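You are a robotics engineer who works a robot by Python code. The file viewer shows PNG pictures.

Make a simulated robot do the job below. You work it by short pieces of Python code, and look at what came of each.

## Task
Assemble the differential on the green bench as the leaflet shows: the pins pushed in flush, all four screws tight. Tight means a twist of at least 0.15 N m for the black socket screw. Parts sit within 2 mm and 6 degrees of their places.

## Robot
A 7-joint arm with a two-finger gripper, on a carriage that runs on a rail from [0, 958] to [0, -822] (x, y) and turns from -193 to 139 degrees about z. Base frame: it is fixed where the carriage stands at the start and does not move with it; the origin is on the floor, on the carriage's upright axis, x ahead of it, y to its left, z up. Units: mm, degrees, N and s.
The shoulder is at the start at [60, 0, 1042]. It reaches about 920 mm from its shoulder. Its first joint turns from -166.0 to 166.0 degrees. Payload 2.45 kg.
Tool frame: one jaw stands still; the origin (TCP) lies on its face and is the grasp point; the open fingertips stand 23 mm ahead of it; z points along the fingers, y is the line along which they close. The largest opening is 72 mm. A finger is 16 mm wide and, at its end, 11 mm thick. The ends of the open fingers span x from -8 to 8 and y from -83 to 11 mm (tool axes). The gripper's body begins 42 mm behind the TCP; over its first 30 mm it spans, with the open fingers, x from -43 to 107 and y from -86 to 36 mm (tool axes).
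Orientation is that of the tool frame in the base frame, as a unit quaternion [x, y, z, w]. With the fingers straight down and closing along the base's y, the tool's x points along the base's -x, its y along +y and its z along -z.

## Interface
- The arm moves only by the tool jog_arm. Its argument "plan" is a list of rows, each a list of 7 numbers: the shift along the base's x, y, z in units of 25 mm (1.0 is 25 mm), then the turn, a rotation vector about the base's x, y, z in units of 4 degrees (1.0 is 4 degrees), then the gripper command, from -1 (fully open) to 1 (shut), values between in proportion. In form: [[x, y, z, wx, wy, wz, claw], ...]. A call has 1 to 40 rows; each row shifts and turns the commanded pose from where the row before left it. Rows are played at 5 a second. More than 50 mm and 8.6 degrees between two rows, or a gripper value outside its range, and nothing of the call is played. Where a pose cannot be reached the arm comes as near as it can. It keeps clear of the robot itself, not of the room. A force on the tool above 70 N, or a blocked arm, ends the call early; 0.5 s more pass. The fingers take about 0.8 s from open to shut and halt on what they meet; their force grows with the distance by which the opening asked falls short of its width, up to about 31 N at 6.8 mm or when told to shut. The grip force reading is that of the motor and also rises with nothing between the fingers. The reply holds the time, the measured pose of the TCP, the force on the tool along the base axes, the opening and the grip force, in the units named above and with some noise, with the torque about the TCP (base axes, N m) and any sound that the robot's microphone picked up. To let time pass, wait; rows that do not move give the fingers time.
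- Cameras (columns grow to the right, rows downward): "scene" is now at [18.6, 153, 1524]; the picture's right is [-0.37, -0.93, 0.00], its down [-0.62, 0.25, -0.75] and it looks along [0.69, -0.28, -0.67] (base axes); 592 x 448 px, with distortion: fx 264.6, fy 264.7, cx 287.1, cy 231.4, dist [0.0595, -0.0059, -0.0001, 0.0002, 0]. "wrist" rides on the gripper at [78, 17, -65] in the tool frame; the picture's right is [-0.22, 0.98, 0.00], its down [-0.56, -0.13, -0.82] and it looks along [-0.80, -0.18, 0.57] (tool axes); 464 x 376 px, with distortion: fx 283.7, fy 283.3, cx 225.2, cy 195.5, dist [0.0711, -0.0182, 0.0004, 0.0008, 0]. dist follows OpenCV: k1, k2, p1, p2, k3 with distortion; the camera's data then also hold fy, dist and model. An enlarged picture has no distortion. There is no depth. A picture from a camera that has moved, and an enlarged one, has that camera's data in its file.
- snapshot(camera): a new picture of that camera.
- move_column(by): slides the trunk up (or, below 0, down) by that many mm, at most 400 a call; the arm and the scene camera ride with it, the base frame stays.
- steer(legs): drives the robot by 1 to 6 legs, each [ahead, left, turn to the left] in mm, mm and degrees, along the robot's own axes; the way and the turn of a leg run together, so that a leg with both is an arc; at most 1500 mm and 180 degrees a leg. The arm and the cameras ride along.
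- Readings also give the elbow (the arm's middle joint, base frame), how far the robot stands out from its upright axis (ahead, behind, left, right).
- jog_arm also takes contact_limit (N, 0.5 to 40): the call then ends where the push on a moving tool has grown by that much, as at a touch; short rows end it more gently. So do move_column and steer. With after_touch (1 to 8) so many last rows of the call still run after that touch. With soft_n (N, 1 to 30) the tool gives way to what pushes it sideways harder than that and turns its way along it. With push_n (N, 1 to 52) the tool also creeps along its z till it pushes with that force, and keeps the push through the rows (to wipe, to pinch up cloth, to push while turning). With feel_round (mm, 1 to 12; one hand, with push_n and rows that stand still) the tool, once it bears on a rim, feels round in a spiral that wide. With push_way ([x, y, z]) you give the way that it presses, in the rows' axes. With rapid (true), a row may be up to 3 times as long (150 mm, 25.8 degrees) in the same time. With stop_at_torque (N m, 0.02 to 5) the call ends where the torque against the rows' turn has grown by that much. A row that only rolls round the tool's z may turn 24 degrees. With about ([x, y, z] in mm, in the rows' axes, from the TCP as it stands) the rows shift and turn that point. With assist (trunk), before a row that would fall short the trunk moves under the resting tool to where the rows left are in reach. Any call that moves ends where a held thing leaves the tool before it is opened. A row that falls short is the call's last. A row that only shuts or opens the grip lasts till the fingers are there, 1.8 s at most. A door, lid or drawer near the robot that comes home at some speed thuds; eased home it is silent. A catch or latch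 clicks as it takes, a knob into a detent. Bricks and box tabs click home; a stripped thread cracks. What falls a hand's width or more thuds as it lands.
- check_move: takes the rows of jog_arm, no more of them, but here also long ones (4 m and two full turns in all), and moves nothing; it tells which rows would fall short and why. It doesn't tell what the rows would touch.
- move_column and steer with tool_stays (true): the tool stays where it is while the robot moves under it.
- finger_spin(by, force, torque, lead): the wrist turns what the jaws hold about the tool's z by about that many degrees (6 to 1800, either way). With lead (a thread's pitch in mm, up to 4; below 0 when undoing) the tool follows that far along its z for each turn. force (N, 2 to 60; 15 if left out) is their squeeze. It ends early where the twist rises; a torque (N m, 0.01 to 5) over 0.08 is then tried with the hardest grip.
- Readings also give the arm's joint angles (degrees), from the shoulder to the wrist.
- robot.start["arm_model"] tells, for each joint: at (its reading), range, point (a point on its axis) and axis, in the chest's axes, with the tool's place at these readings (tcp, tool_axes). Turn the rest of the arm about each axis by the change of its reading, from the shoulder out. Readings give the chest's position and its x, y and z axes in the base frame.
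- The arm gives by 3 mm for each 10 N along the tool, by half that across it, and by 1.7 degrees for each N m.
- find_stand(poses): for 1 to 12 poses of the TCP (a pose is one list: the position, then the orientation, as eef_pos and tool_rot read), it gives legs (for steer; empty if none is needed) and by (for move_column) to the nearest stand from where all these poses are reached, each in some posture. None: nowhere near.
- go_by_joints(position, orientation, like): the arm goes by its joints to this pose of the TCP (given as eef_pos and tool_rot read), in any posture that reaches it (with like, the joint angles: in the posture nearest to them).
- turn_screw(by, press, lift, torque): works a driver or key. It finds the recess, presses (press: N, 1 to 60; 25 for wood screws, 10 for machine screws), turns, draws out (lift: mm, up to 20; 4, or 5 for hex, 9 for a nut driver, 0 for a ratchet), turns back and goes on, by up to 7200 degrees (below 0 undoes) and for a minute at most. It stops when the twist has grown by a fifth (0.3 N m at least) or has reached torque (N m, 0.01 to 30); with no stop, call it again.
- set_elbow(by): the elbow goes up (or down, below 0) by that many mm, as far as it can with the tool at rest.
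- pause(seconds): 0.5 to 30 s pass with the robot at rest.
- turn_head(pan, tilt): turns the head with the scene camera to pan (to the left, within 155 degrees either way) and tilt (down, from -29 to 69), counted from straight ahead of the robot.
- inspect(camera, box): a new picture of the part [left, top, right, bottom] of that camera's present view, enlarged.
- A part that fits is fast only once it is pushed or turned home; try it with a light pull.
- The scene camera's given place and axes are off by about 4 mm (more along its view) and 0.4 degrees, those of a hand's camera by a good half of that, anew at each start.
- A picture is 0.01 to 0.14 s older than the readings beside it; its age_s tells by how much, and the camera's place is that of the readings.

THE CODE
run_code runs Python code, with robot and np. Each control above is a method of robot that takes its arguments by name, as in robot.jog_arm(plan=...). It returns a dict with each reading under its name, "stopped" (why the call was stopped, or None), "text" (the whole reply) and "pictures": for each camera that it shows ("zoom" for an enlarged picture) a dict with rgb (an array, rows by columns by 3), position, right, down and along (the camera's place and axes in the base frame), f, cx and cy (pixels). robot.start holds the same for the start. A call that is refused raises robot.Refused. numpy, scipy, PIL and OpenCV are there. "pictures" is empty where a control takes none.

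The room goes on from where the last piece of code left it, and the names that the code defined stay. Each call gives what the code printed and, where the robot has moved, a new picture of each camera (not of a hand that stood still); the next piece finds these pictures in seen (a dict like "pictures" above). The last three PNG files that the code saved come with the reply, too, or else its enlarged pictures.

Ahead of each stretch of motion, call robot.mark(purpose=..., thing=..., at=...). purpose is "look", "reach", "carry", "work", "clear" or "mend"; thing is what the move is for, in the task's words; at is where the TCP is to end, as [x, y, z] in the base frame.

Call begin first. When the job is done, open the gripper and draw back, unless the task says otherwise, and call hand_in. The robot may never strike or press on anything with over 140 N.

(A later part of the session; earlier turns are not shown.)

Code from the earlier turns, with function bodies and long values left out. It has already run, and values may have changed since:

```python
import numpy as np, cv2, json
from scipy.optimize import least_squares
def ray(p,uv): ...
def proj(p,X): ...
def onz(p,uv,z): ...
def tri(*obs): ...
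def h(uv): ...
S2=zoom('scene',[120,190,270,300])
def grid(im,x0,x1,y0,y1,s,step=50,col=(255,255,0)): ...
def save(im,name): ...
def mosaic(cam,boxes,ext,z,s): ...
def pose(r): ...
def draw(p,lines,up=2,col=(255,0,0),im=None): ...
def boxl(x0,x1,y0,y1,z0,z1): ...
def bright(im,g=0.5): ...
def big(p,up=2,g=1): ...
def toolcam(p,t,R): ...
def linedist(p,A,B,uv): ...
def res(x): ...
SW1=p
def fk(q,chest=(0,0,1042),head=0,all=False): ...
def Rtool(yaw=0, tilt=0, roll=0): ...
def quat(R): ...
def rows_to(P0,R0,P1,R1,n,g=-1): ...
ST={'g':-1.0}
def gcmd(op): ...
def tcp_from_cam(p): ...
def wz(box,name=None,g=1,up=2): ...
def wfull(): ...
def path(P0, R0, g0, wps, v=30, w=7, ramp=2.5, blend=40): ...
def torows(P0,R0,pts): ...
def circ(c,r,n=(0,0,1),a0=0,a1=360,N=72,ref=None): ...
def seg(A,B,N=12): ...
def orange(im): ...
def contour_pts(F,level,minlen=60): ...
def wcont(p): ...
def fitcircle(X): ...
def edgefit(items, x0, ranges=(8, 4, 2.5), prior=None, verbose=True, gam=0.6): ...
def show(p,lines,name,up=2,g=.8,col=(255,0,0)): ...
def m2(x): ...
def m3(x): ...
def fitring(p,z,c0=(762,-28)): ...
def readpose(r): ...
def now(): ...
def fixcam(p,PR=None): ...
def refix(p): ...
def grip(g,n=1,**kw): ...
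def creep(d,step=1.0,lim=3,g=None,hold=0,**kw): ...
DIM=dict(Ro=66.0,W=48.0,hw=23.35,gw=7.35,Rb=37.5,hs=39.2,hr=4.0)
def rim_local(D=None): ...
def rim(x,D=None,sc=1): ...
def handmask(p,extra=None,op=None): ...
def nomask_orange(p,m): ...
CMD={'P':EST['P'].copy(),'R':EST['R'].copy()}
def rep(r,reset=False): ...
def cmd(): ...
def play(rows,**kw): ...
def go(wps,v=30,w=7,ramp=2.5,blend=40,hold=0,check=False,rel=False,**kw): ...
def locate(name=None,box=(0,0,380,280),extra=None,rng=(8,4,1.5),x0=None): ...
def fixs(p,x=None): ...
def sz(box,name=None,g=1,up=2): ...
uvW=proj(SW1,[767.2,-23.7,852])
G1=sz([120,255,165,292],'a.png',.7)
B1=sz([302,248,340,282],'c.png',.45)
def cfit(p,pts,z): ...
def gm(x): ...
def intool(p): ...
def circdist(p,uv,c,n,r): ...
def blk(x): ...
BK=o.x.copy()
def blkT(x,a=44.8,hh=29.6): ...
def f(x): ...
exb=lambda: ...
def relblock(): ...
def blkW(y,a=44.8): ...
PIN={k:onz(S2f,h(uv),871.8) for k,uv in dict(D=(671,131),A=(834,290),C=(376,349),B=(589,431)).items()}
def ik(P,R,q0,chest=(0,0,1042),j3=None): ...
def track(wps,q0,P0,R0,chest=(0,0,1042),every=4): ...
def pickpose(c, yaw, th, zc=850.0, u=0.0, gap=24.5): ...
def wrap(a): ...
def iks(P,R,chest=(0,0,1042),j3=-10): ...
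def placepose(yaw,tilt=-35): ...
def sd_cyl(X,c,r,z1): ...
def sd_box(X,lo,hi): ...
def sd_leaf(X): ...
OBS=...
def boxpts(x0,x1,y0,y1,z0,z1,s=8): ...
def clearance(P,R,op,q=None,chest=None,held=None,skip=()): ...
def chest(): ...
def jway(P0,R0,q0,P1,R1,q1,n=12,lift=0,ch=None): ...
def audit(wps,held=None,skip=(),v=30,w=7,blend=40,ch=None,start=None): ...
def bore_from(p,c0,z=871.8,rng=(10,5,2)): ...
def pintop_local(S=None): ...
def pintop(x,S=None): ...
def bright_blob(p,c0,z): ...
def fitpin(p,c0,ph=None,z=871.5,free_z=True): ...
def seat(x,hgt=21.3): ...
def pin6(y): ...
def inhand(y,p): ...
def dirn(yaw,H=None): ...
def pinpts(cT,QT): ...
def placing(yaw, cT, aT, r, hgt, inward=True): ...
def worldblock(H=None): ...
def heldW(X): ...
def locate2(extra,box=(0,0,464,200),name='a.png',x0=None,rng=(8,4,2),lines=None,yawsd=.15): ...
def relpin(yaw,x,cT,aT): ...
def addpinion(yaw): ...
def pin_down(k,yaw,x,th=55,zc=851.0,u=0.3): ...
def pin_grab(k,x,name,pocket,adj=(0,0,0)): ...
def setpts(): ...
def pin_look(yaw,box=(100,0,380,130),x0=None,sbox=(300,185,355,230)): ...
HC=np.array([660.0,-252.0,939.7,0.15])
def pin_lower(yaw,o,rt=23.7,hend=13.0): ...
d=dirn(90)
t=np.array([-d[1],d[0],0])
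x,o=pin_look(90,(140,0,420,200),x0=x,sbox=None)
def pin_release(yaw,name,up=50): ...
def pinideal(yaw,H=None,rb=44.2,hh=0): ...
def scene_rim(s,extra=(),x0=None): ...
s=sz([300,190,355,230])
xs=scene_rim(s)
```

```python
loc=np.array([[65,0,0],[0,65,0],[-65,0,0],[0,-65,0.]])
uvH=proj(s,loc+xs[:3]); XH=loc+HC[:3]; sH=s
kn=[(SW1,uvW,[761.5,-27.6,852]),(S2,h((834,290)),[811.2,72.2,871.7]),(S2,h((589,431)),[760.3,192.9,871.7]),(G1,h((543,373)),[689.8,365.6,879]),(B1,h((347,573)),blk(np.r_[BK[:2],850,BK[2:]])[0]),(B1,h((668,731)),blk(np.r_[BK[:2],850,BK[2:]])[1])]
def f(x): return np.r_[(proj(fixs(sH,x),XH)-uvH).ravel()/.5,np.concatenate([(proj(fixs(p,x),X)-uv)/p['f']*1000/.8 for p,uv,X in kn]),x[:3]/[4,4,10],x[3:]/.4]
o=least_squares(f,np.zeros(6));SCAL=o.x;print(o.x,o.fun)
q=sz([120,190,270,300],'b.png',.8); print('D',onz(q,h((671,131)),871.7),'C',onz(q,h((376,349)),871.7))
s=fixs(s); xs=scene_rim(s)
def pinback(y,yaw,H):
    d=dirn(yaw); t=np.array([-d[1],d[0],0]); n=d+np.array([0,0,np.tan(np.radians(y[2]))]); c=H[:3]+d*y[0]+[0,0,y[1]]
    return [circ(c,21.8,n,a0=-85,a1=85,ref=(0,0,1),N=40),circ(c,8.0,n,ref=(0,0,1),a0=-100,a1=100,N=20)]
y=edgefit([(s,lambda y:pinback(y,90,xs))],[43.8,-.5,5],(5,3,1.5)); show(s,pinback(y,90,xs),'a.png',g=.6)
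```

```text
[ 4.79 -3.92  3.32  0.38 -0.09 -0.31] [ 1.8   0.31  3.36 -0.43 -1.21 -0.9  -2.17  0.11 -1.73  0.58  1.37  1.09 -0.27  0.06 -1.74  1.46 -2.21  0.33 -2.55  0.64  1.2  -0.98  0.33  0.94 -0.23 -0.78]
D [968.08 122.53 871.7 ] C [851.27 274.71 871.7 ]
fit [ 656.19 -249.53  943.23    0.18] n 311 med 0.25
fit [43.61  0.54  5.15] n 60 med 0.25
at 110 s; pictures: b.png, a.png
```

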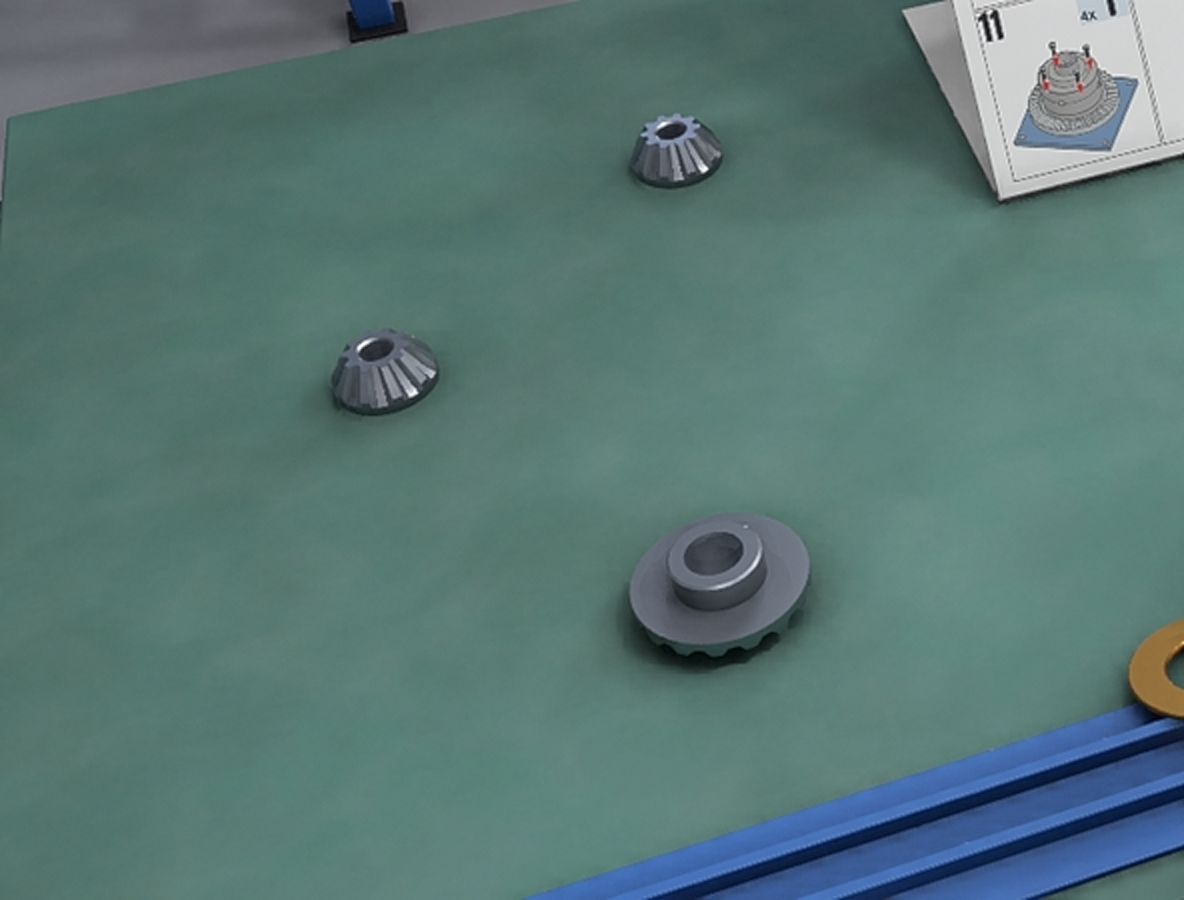

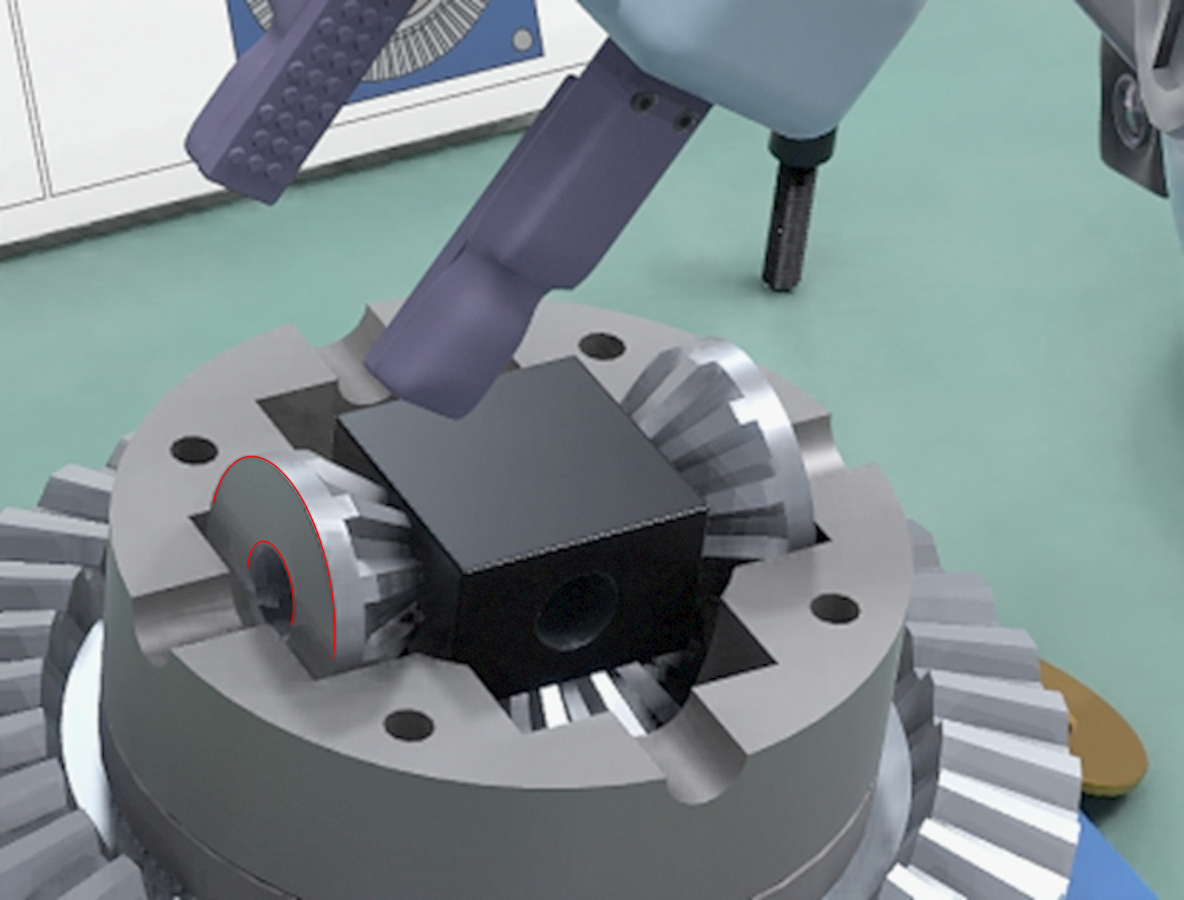

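```python
s=sz([305,165,365,210]); P,R=now()
show(s,[P+l@R.T for l in boxl(-43,-22,-25,19,-90,-42)+boxl(-22,22,-86,36,-75,-42)+boxl(-8,8,0,11,0,23)],'a.png',g=.6)
save(big(s,2,.6),'b.png')
```

```text
at 110 s; pictures: a.png, b.png
```

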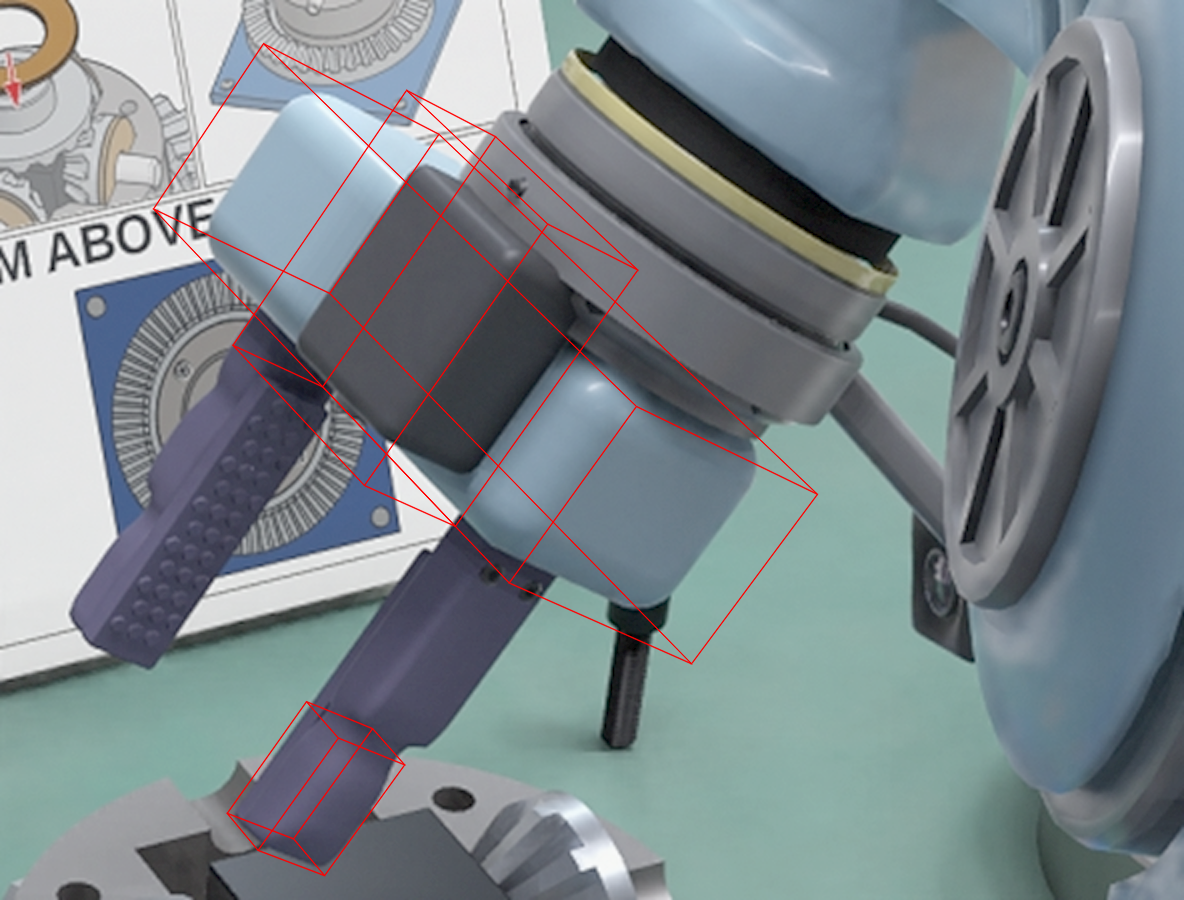

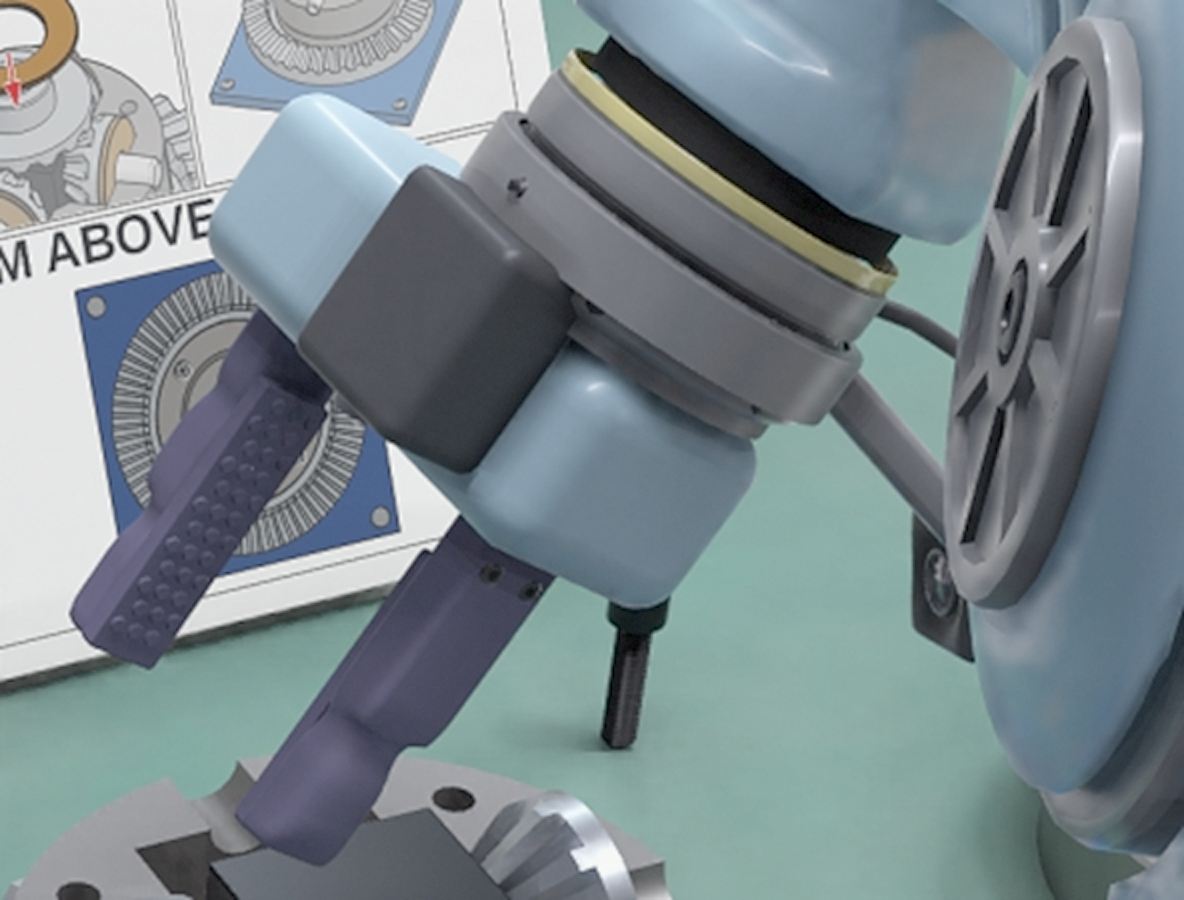

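```python
def onplaneT(p,uv,ax,val):
    P,R=now(); o=R.T@(p['position']-P); v=R.T@ray(p,uv); return o+v*(val-o[ax])/v[ax]
for xv in (-36,-40,-43): print(xv,[onplaneT(s,h(uv),0,xv).round(1) for uv in((297,347),(383,440),(420,163),(512,255))])
for xv in (-14,-18): print(xv,[onplaneT(s,h(uv),0,xv).round(1) for uv in((470,475),(205,235),(310,90),(480,520))])
print('finger',onplaneT(s,h((233,818)),0,-8))
PIN['D']=np.array([968.3,122.8,871.8]); PIN['C']=np.array([851.3,274.9,871.8])
for dz in (-60,-90):
  for th in (60,61,62):
    for yaw in (174,-174):
        Pd,Rd=pickpose(PIN['D'],yaw,th,851.5,1); wc=Pd-181.6*Rd[:,2]; print(dz,th,yaw,wc.round(),np.linalg.norm(wc-[60,wc[1],1042+dz]).round(1),iks(Pd,Rd,(0,wc[1],1042+dz),j3=0))
```

```text
-36 [array([-36. , -19.8, -47.4]), array([-36. ,   9.2, -47.1]), array([-36. , -20.4, -81.8]), array([-36. ,   9.1, -81.5])]
-40 [array([-40. , -15.3, -48.5]), array([-40. ,  13.5, -48.2]), array([-40. , -15.9, -82.7]), array([-40. ,  13.4, -82.3])]
-43 [array([-43. , -11.9, -49.3]), array([-43. ,  16.7, -49. ]), array([-43. , -12.5, -83.3]), array([-43. ,  16.6, -83. ])]
-14 [array([-14. ,   6.9, -47.2]), array([-14. , -80.2, -43.1]), array([-14. , -78.5, -73.1]), array([-14. ,  14.6, -43.3])]
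-18 [array([-18. ,  11. , -48.2]), array([-18. , -75.4, -44.2]), array([-18. , -73.8, -74. ]), array([-18. ,  18.7, -44.4])]
finger [-8.    1.92 22.74]
-60 60 174 [793. 117. 961.] 732.8 [   0.   83.    1.   19.  -12.   22. -156.]
-60 60 -174 [798.  80. 961.] 737.9 None
-60 61 174 [791. 117. 958.] 731.0 [   0.   82.    1.   23.  -16.   18. -153.]
-60 61 -174 [796.  80. 958.] 736.2 None
-60 62 174 [789. 117. 955.] 729.3 [   0.   81.    1.   25.  -21.   15. -149.]
-60 62 -174 [794.  80. 955.] 734.5 [ -0.  87.  -0.  12.  10.  23. 156.]
-90 60 174 [793. 117. 961.] 732.6 [   0.   81.    1.   20.  -10.   24. -157.]
-90 60 -174 [798.  80. 961.] 737.7 None
-90 61 174 [791. 117. 958.] 730.7 [   0.   79.    1.   23.  -14.   20. -155.]
-90 61 -174 [796.  80. 958.] 735.8 None
-90 62 174 [789. 117. 955.] 728.8 [   0.   78.    1.   26.  -18.   17. -152.]
-90 62 -174 [794.  80. 955.] 733.9 [ -0.  83.  -0.  14.   9.  24. 157.]
at 110 s; pictures: none, as the robot has not moved
```

```python
BODY=np.vstack([boxpts(-21,21,-84,28,-75,-42),boxpts(-43,-21,-15,15,-84,-49),boxpts(66,107,0,36,-95,-52),boxpts(24,70,5,30,-100,-80)]+[circ([0,0,z],41,N=25) for z in(-80,-95,-110)])
Pd,Rd=pickpose(PIN['D'],174,62,851.5,1)
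robot.mark(purpose='reach',thing='third pinion',at=Pd.round().tolist())
def steer(dy,**kw):
    r=robot.steer(legs=[[0,dy,0]],**kw)
    if not kw.get('tool_stays'): CMD['P']=CMD['P']+[0,dy,0]
    rep(r,reset=True); print(r['robot x, y, heading'],r['chest position']); return r
def column(dz,**kw):
    r=robot.move_column(by=dz,**kw)
    if not kw.get('tool_stays'): CMD['P']=CMD['P']+[0,0,dz]
    rep(r,reset=True); print(r['chest position']); return r
r=steer(117)
hov=Pd-14*Rd[:,2]+[0,0,20+60]
P,R=cmd(); up=P+[0,25,10]; q1=iks(hov,Rd,chest(),j3=6); print(q1)
wp=[(up,R)]+jway(up,R,ST['r']['joint angles'],hov,Rd,q1,lift=30)
audit(wp,w=8,blend=25)
```

```text
t 111.9 P [ 636.76 -110.35 1017.23] meas-cmd [0.41 0.31 0.14] [-0.15  0.   -0.01] F [-0.2, 1.4, 0.0] T [-0.05, 0.02, 0.04] op 51.8 gf 0.1 q [32.6, 53.8, 6.7, 58.0, -8.2, 104.4, -156.6] stop None []
[-1.8, 111.9, -0.2] [0.7, 116.5, 1040.7]
[   2.   74.    6.   37.  -48.   12. -129.]
20 rows; maxstep [2. 2. 0. 2. 3. 6. 2.] ikerr 0.0 minJ6 12.0 end [   2.   74.    7.   37.  -55.   12. -135.] 
 {'finger': ('leaf', 23.3, 14), 'body': ('set90', 47.2, 1), 'wrist': ('bench', 117.0, 19), 'arm': ('gear2', 121.4, 19)}
every row is in reach
at 112 s; pictures: scene, wrist
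```

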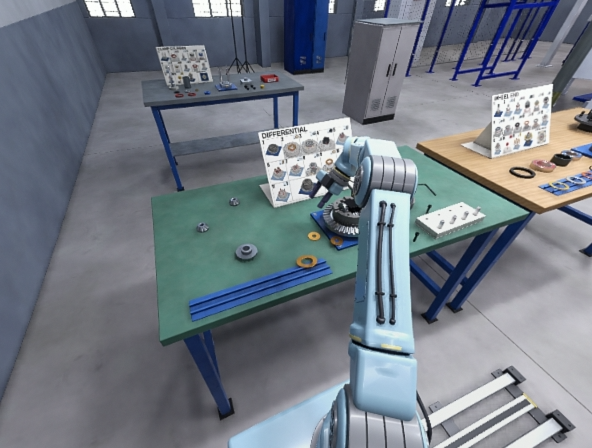

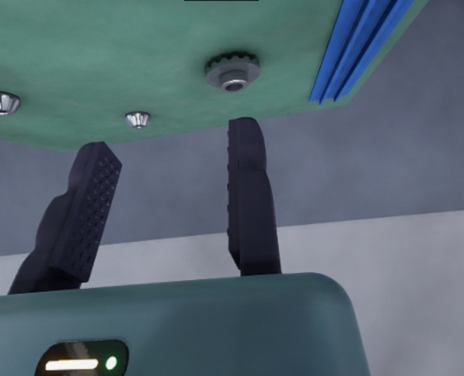

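```python
jw=jway(up,R,ST['r']['joint angles'],hov,Rd,q1,lift=20); n=len(jw)
wp=[(up,R)]+[(a+np.array([-15,45,0])*np.sin(np.pi*(i+1)/n),b) for i,(a,b) in enumerate(jw)]
audit(wp,w=8,blend=25)
r=go(wp,w=8,blend=25)
r=column(-60)
p=wz([100,30,270,190]); x=fitpin(p,PIN['D']); show(p,pintop(x),'a.png',g=.7); seat(x)
```

```text
19 rows; maxstep [2. 2. 0. 3. 4. 7. 2.] ikerr 0.0 minJ6 12.0 end [   2.   74.    7.   37.  -55.   12. -135.] 
 {'finger': ('leaf', 42.9, 14), 'body': ('set90', 47.0, 1), 'wrist': ('bench', 117.0, 18), 'arm': ('gear2', 121.4, 18)}
every row is in reach
t 116.3 P [936.1  103.14 957.7 ] meas-cmd [0.14 1.97 2.21] [-0.1   0.01 -0.04] F [-0.1, 0.0, 0.0] T [0.01, 0.01, 0.0] op 51.8 gf 0.1 q [-1.0, 73.2, -2.3, 37.5, -33.6, 10.2, -146.9] stop None []
t 117.6 P [936.23 102.23 898.55] meas-cmd [0.22 0.38 2.29] [-0.1  -0.01 -0.1 ] F [-0.2, -0.1, 0.0] T [0.02, 0.01, 0.01] op 51.8 gf 0.2 q [-1.2, 73.2, -3.1, 37.4, -31.1, 10.1, -148.7] stop None []
[0.9, 117.6, 981.7]
fit [970.63 121.11 871.85  11.41] n 108 med 0.02
corner height 30.15 short by 15.62 jaw from centre 22.47
at 118 s; pictures: scene, wrist, a.png
```

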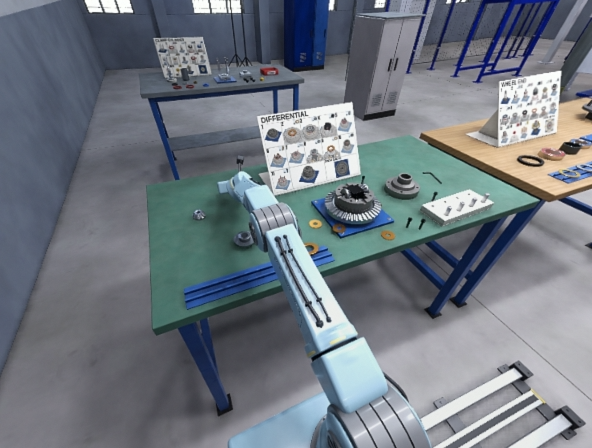

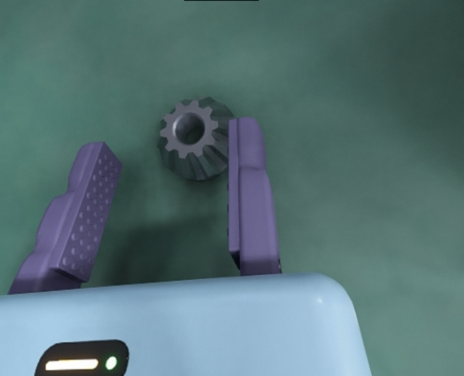

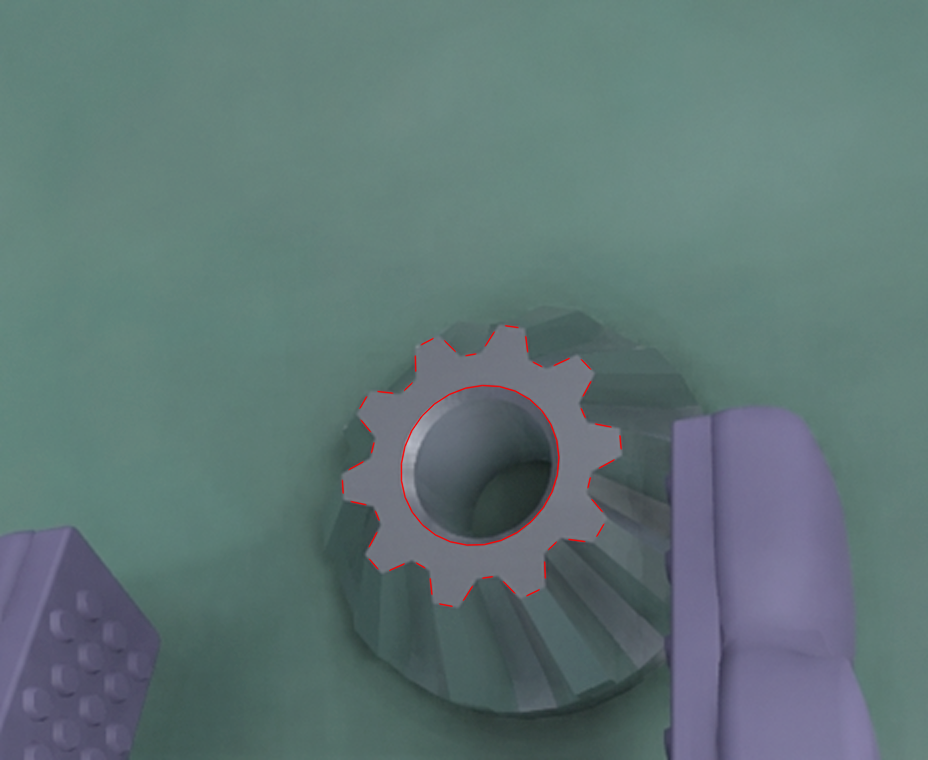

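```python
PIN['D']=np.r_[x[:2],871.8]
for th,yaw in ((62,174),(62,176),(62.5,175)):
    Pa,Ra=pickpose(PIN['D'],yaw,th,851.5,0.3,25)
    print(th,yaw,iks(Pa,Ra,chest(),j3=-3),clearance(Pa,Ra,52,skip=('pinD',))); go([(Pa+[0,0,8],Ra),(Pa,Ra)],v=6,ramp=1.5,blend=4,check=True)
```

```text
62 174 [  -0.   83.   -2.   20.  -11.   18. -156.] {'finger': ('bench', 1.5), 'body': ('bench', 4.4), 'wrist': ('bench', 30.4)}
8 every row is in reach
62 176 [   0.   84.   -2.   19.   -3.   18. -165.] {'finger': ('bench', 1.5), 'body': ('bench', 4.4), 'wrist': ('bench', 30.4)}
8 every row is in reach
62.5 175 [   0.   83.   -2.   21.   -9.   16. -159.] {'finger': ('bench', 1.5), 'body': ('bench', 3.7), 'wrist': ('bench', 29.2)}
8 every row is in reach
at 118 s; pictures: scene, wrist
```

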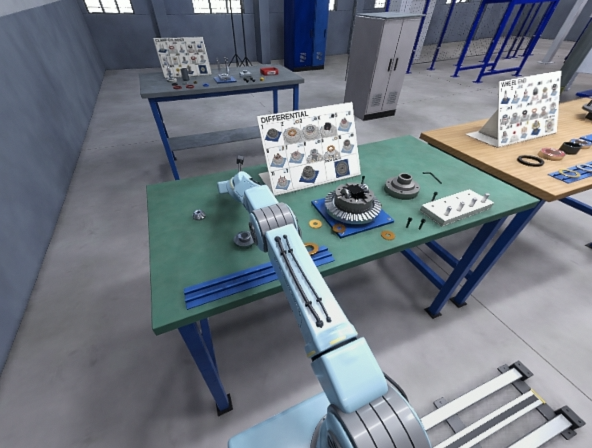

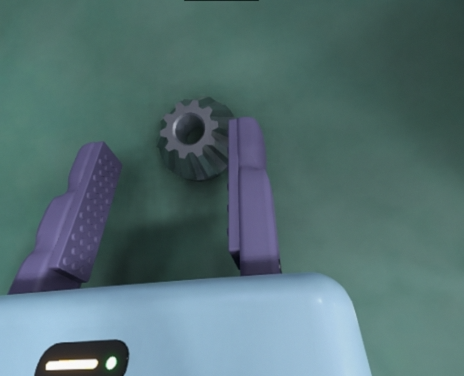

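```python
Pa,Ra=pickpose(PIN['D'],174.5,62.3,852.5,0,25)
r=go([(Pa+[0,0,13],Ra),(Pa,Ra)],v=5,ramp=1.5,blend=4,hold=1,contact_limit=5)
p=wz([80,60,270,215]); x=fitpin(p,PIN['D']); show(p,pintop(x),'a.png',g=.7); seat(x)
```

```text
t 119.8 P [951.89  97.66 871.01] meas-cmd [ 0.27 -0.2   0.92] [-0.05  0.33 -0.13] F [0.9, -0.3, 0.6] T [-0.01, 0.0, 0.02] op 51.8 gf 0.1 q [1.2, 83.6, 6.9, 19.1, -32.7, 19.2, -161.7] stop None []
fit [970.73 121.31 871.89  11.36] n 108 med 0.04
corner height 2.55 short by -0.13 jaw from centre 25.38
at 120 s; pictures: scene, wrist, a.png
```

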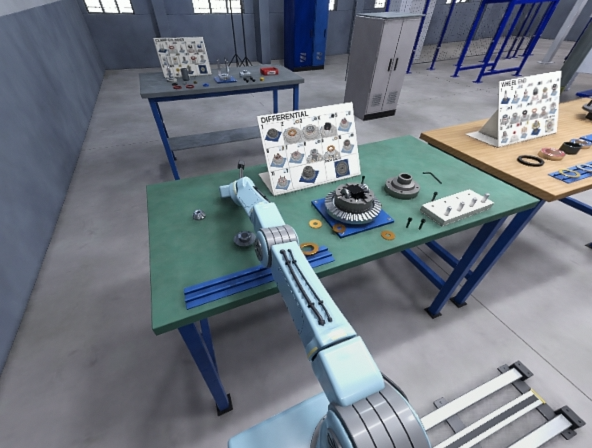

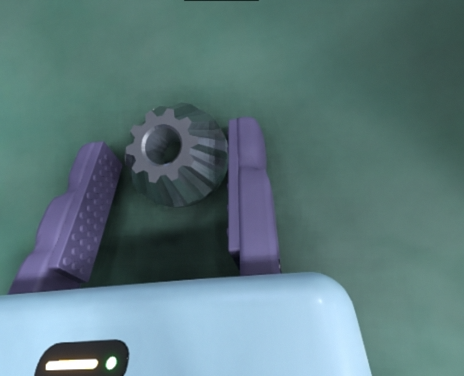

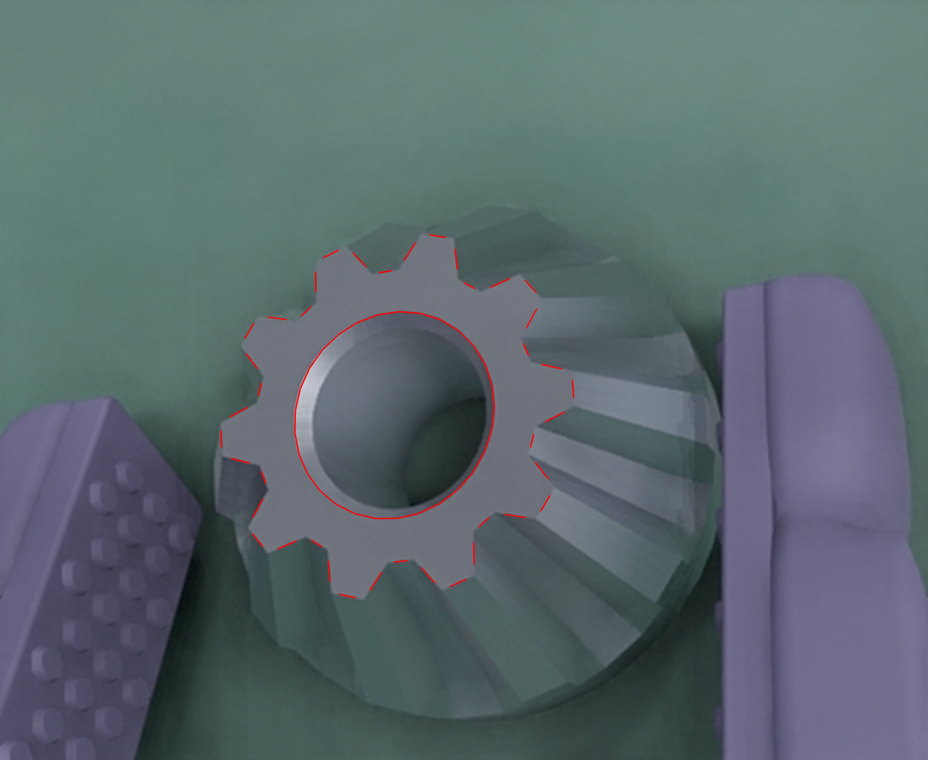

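```python
def pin_grab(k,x,name,pocket,adj=(0,0,0),lift=(0,0,30)):
    P,R=now(); d=np.array(adj,float)-1.3*R[:,1]; lift=np.array(lift,float)
    rows=[list(d/25/3)+[0,0,0,gcmd(o)] for o in (51,49.5,48)]+[[0,0,0,0,0,0,gcmd(o)] for o in (45.5,43,40,40)]
    r=play(rows)
    robot.mark(purpose='carry',thing=name,at=placepose(pocket)[0].round().tolist())
    P,R=cmd(); r=go([(P+[0,0,8],),(P+lift,)],v=14,ramp=1.5,blend=6)
    PH=wz([80,60,270,215]); x2=fitpin(PH,x[:3]+2*R[:,1]+lift,z=x[2]+lift[2]); seat(x2)
    y=edgefit([(PH,pin6)],np.r_[x2,0,0],(4,2,1.5)); show(PH,pin6(y),'a.png',g=.7); OBS.pop('pin'+k,None)
    return inhand(y,PH)
cT,QT=pin_grab('D',x,'third pinion',0,adj=(0.2,0,-1.2),lift=(-20,0,30)); print(cT,QT[:,2])
Pp,Rp=placing(0,cT,QT[:,2],23.7,36); print(clearance(*placing(0,cT,QT[:,2],23.7,10),43.8))
P,R=cmd(); up=P+[-70,10,45]; q1=iks(Pp,Rp,chest(),j3=0); print(q1)
qu,_=ik(up,R,ST['r']['joint angles'],chest()); print(qu)
wp=[(up,R)]+jway(up,R,qu,Pp+[0,0,35],Rp,q1,lift=45)+[(Pp,Rp)]
audit(wp,held=pinpts(cT,QT),blend=25)
```

```text
t 121.9 P [951.94  98.57 868.98] meas-cmd [-0.12 -0.64 -0.29] [-0.    0.24 -0.11] F [0.6, 0.3, -0.4] T [-0.04, 0.01, -0.01] op 43.3 gf 17.8 q [1.2, 83.7, 6.7, 19.2, -32.7, 19.1, -161.5] stop None ['mean force: [0.03, 0.28, -0.06]']
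t 123.2 P [932.16  99.7  898.54] meas-cmd [ 0.17  0.89 -0.79] [-0.07  0.28 -0.05] F [-0.1, -0.5, -1.3] T [0.0, 0.02, 0.05] op 43.3 gf 17.3 q [-0.8, 72.1, -2.8, 40.0, -32.0, 8.3, -147.6] stop None []
fit [950.41 119.76 900.56  10.48] n 110 med 0.03
corner height 1.4 short by -0.35 jaw from centre 21.74
fit [950.34 119.7  900.73  10.49  -0.11   0.45] n 110 med 0.02
[  9.57 -21.67  13.21] [ 0.89 -0.   -0.46]
{'finger': ('block', 0.4), 'body': ('set90', 32.6), 'wrist': ('block', 76.9)}
[ 33.  48.   0.  62.   5.  56. -58.]
[  -2.52   55.12   -3.68   69.92   31.88   -9.04 -201.69]
32 rows; maxstep [ 1.  6.  3. 10. 55.  5. 54.] ikerr 0.0 minJ6 2.0 end [  30.   48.   -6.   62. -139.  -57.  149.] 
 {'finger': ('block', 14.9, 31), 'body': ('bench', 37.1, 0), 'wrist': ('bench', 62.9, 0), 'arm': ('gear2', 71.0, 0), 'held': ('block', 6.6, 31)}
every row is in reach
at 123 s; pictures: scene, wrist, a.png
```

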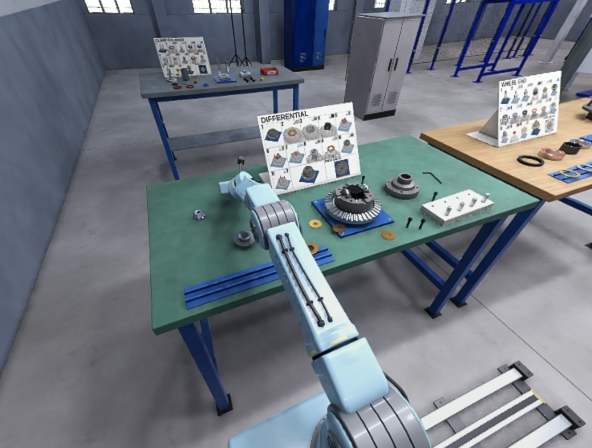

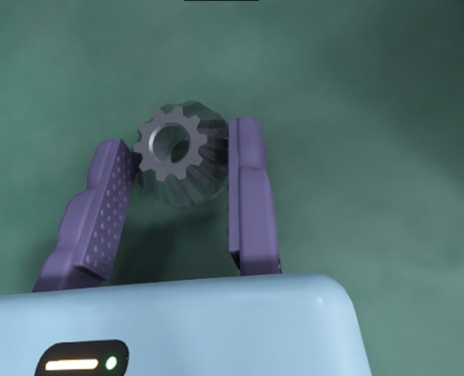

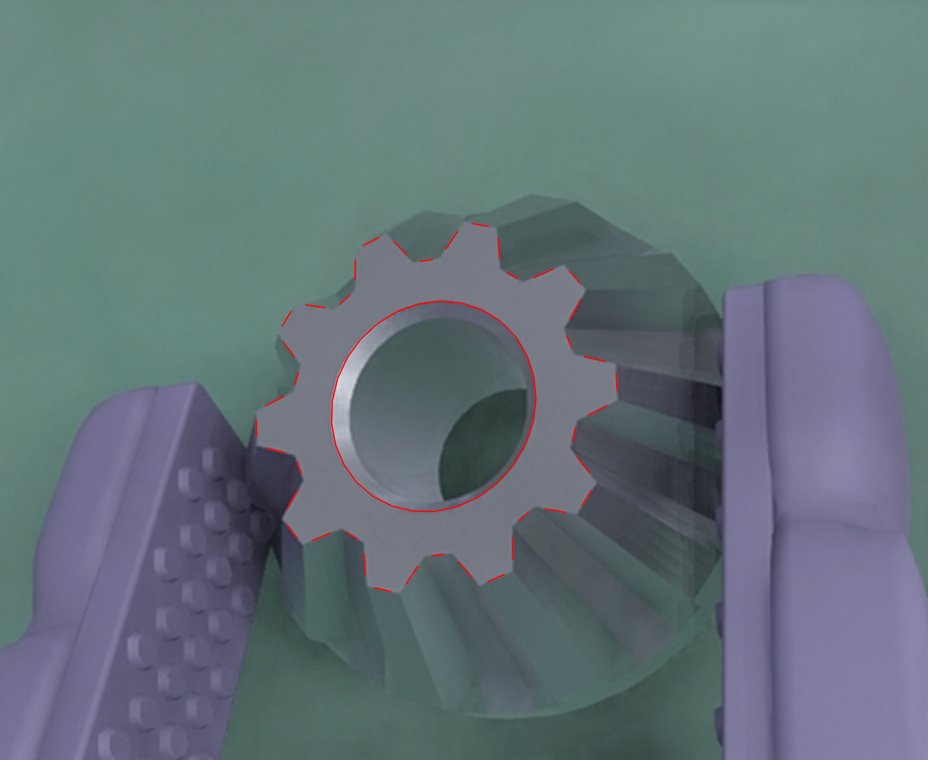

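```python
def jvia(qs,P1,R1,n=8,start=None,ch=None):
    # joint waypoints qs (last one is a guess for the end pose); returns cartesian waypoints
    ch=chest() if ch is None else ch; P0,R0,q0=start if start is not None else (*cmd(),ST['r']['joint angles'])
    q0,_=ik(P0,R0,q0,ch); q1,e=ik(P1,R1,qs[-1],ch); assert e<1,e
    Q=[q0]+[np.array(q,float) for q in qs[:-1]]+[q1]; out=[]
    for a,b in zip(Q[:-1],Q[1:]):
        for s in np.linspace(0,1,n+1)[1:]: out.append(fk(a+(b-a)*s,ch))
    out[-1]=(np.array(P1,float),R1); return out
print(fk([-2,48,-3,55,-25,30,-130],chest())[0],fk([8,38,-2,68,-12,45,-100],chest())[0])
wp=jvia([[-2,50,-3,56,-25,30,-130],[10,39,-2,68,-12,46,-98],[33,45,0,62,5,56,-58]],Pp+[0,0,35],Rp,n=5)+[(Pp,Rp)]
audit(wp,held=pinpts(cT,QT),blend=25)
```

```text
[ 853.78   97.64 1080.74] [ 757.49    1.4  1078.03]
30 rows; maxstep [2. 4. 0. 3. 2. 4. 3.] ikerr 0.0 minJ6 8.0 end [ 31.  48.  -3.  62.   7.  57. -60.] 
 {'finger': ('block', 14.9, 29), 'body': ('bench', 39.6, 0), 'wrist': ('bench', 66.0, 0), 'arm': ('gear2', 74.3, 0), 'held': ('block', 6.6, 29)}
every row is in reach
at 123 s; pictures: scene, wrist
```

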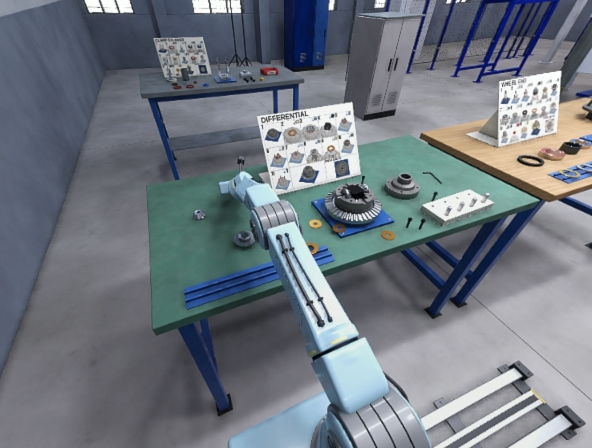

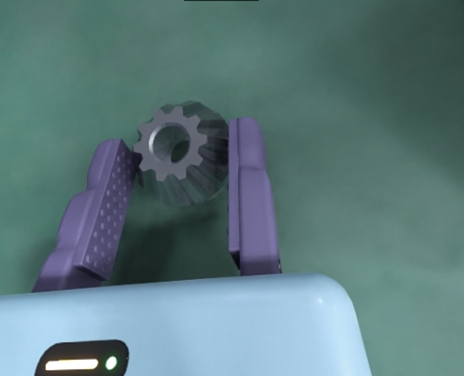

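```python
wp=jvia([[-2,55,-3,55,-25,26,-130],[10,44,-2,66,-12,44,-98],[33,45,0,62,5,56,-58]],Pp+[0,0,35],Rp,n=5)+[(Pp,Rp)]
audit(wp,held=pinpts(cT,QT),blend=25)
r=go(wp,blend=25,hold=1)
def sbox_at(X,half=28):
    u,v=proj(fixs(robot.snapshot(camera='scene')['pictures']['scene']),X); return [int(u-half),int(v-half*.78),int(u+half),int(v+half*.78)]
x,o=pin_look(0,(60,0,380,200),sbox=sbox_at(HC[:3]+[0,0,20]))
```

```text
30 rows; maxstep [2. 3. 0. 3. 2. 3. 3.] ikerr 0.0 minJ6 8.0 end [ 31.  48.  -3.  62.   7.  57. -60.] 
 {'finger': ('block', 14.9, 29), 'body': ('bench', 37.8, 0), 'wrist': ('bench', 64.3, 0), 'arm': ('gear2', 72.9, 0), 'held': ('block', 6.6, 29)}
every row is in reach
t 129.6 P [ 686.41 -229.96  990.59] meas-cmd [ 0.49  0.37 -1.57] [ 0.05  0.06 -0.04] F [-0.1, 0.0, -1.9] T [0.01, -0.02, -0.03] op 43.3 gf 17.8 q [24.9, 48.7, -16.3, 62.0, 19.2, 60.2, -67.6] stop None []
fit [ 660.61 -252.06  939.61    0.15] n 53 med 0.05
r 23.45 lat 0.37 h 34.82 axis pitch/yaw [0.06 0.04]
by pose: r 24.06 lat 0.31 h 34.73 axis pitch/yaw [0.06 0.04]
at 130 s; pictures: scene, wrist, a.png, b.png
```

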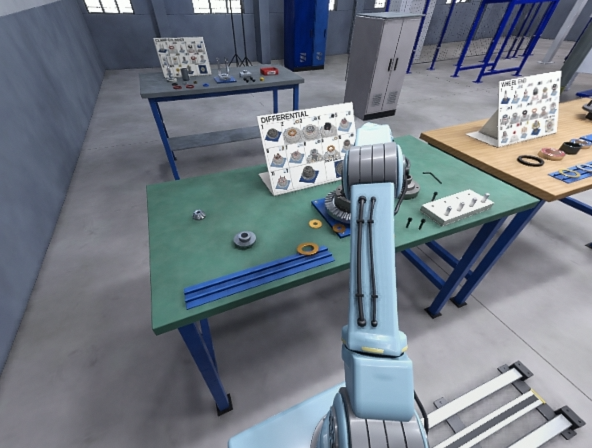

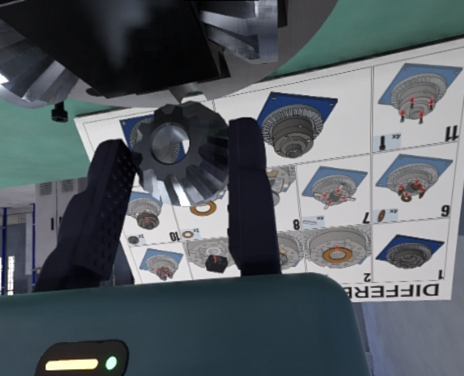

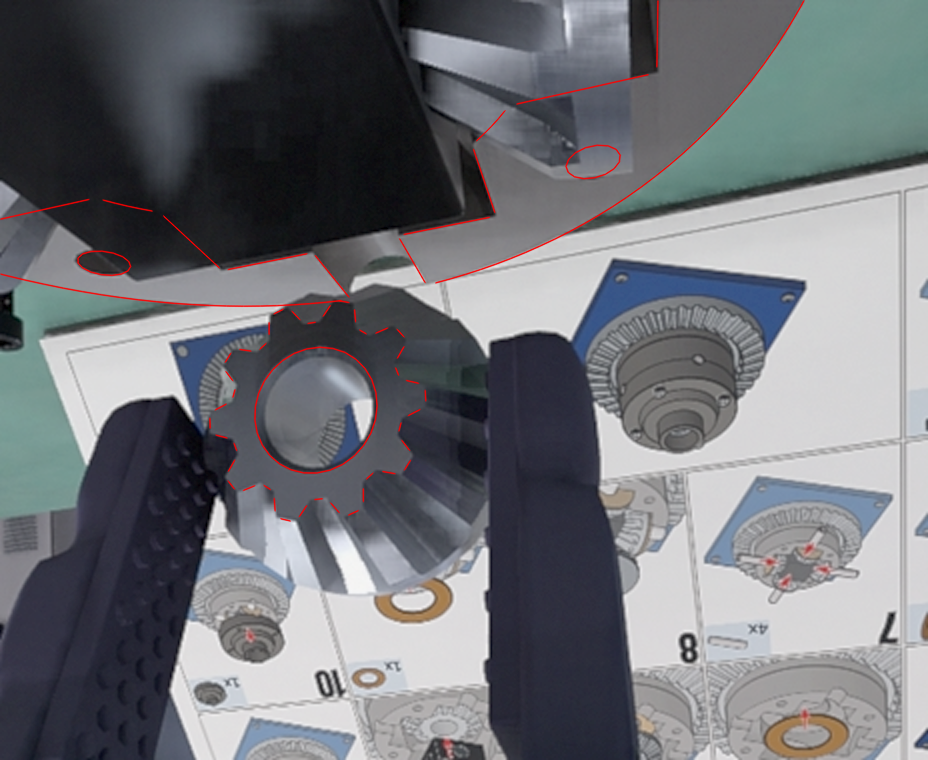

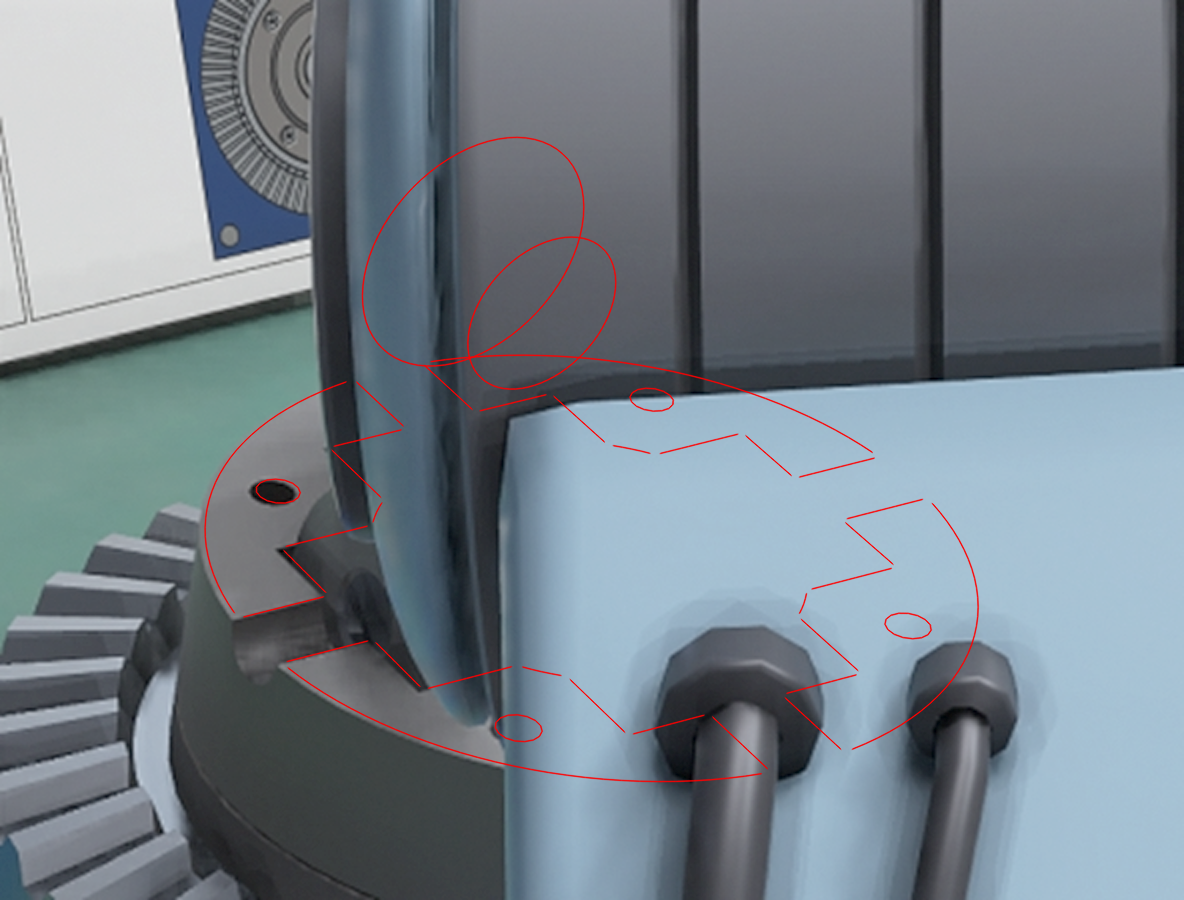

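```python
r=pin_lower(0,(23.7,0.35,34.8),rt=23.5,hend=11.0)
x,o=pin_look(0,(100,0,420,200),x0=x,sbox=None)
```

```text
t 133.1 P [ 685.3  -229.79  967.93] meas-cmd [-0.79  0.87  0.15] [-0.05  0.04  0.09] F [-0.2, 0.1, -1.1] T [0.0, 0.05, 0.02] op 43.3 gf 17.8 q [25.3, 49.4, -15.2, 64.4, 21.0, 56.5, -68.2] stop None []
fit [ 661.09 -252.01  939.41    0.15] n 40 med 0.2
r 21.91 lat 0.47 h 12.39 axis pitch/yaw [ 0.05 -0.08]
by pose: r 23.0 lat 0.46 h 12.1 axis pitch/yaw [ 0.05 -0.08]
at 133 s; pictures: scene, wrist, a.png
```

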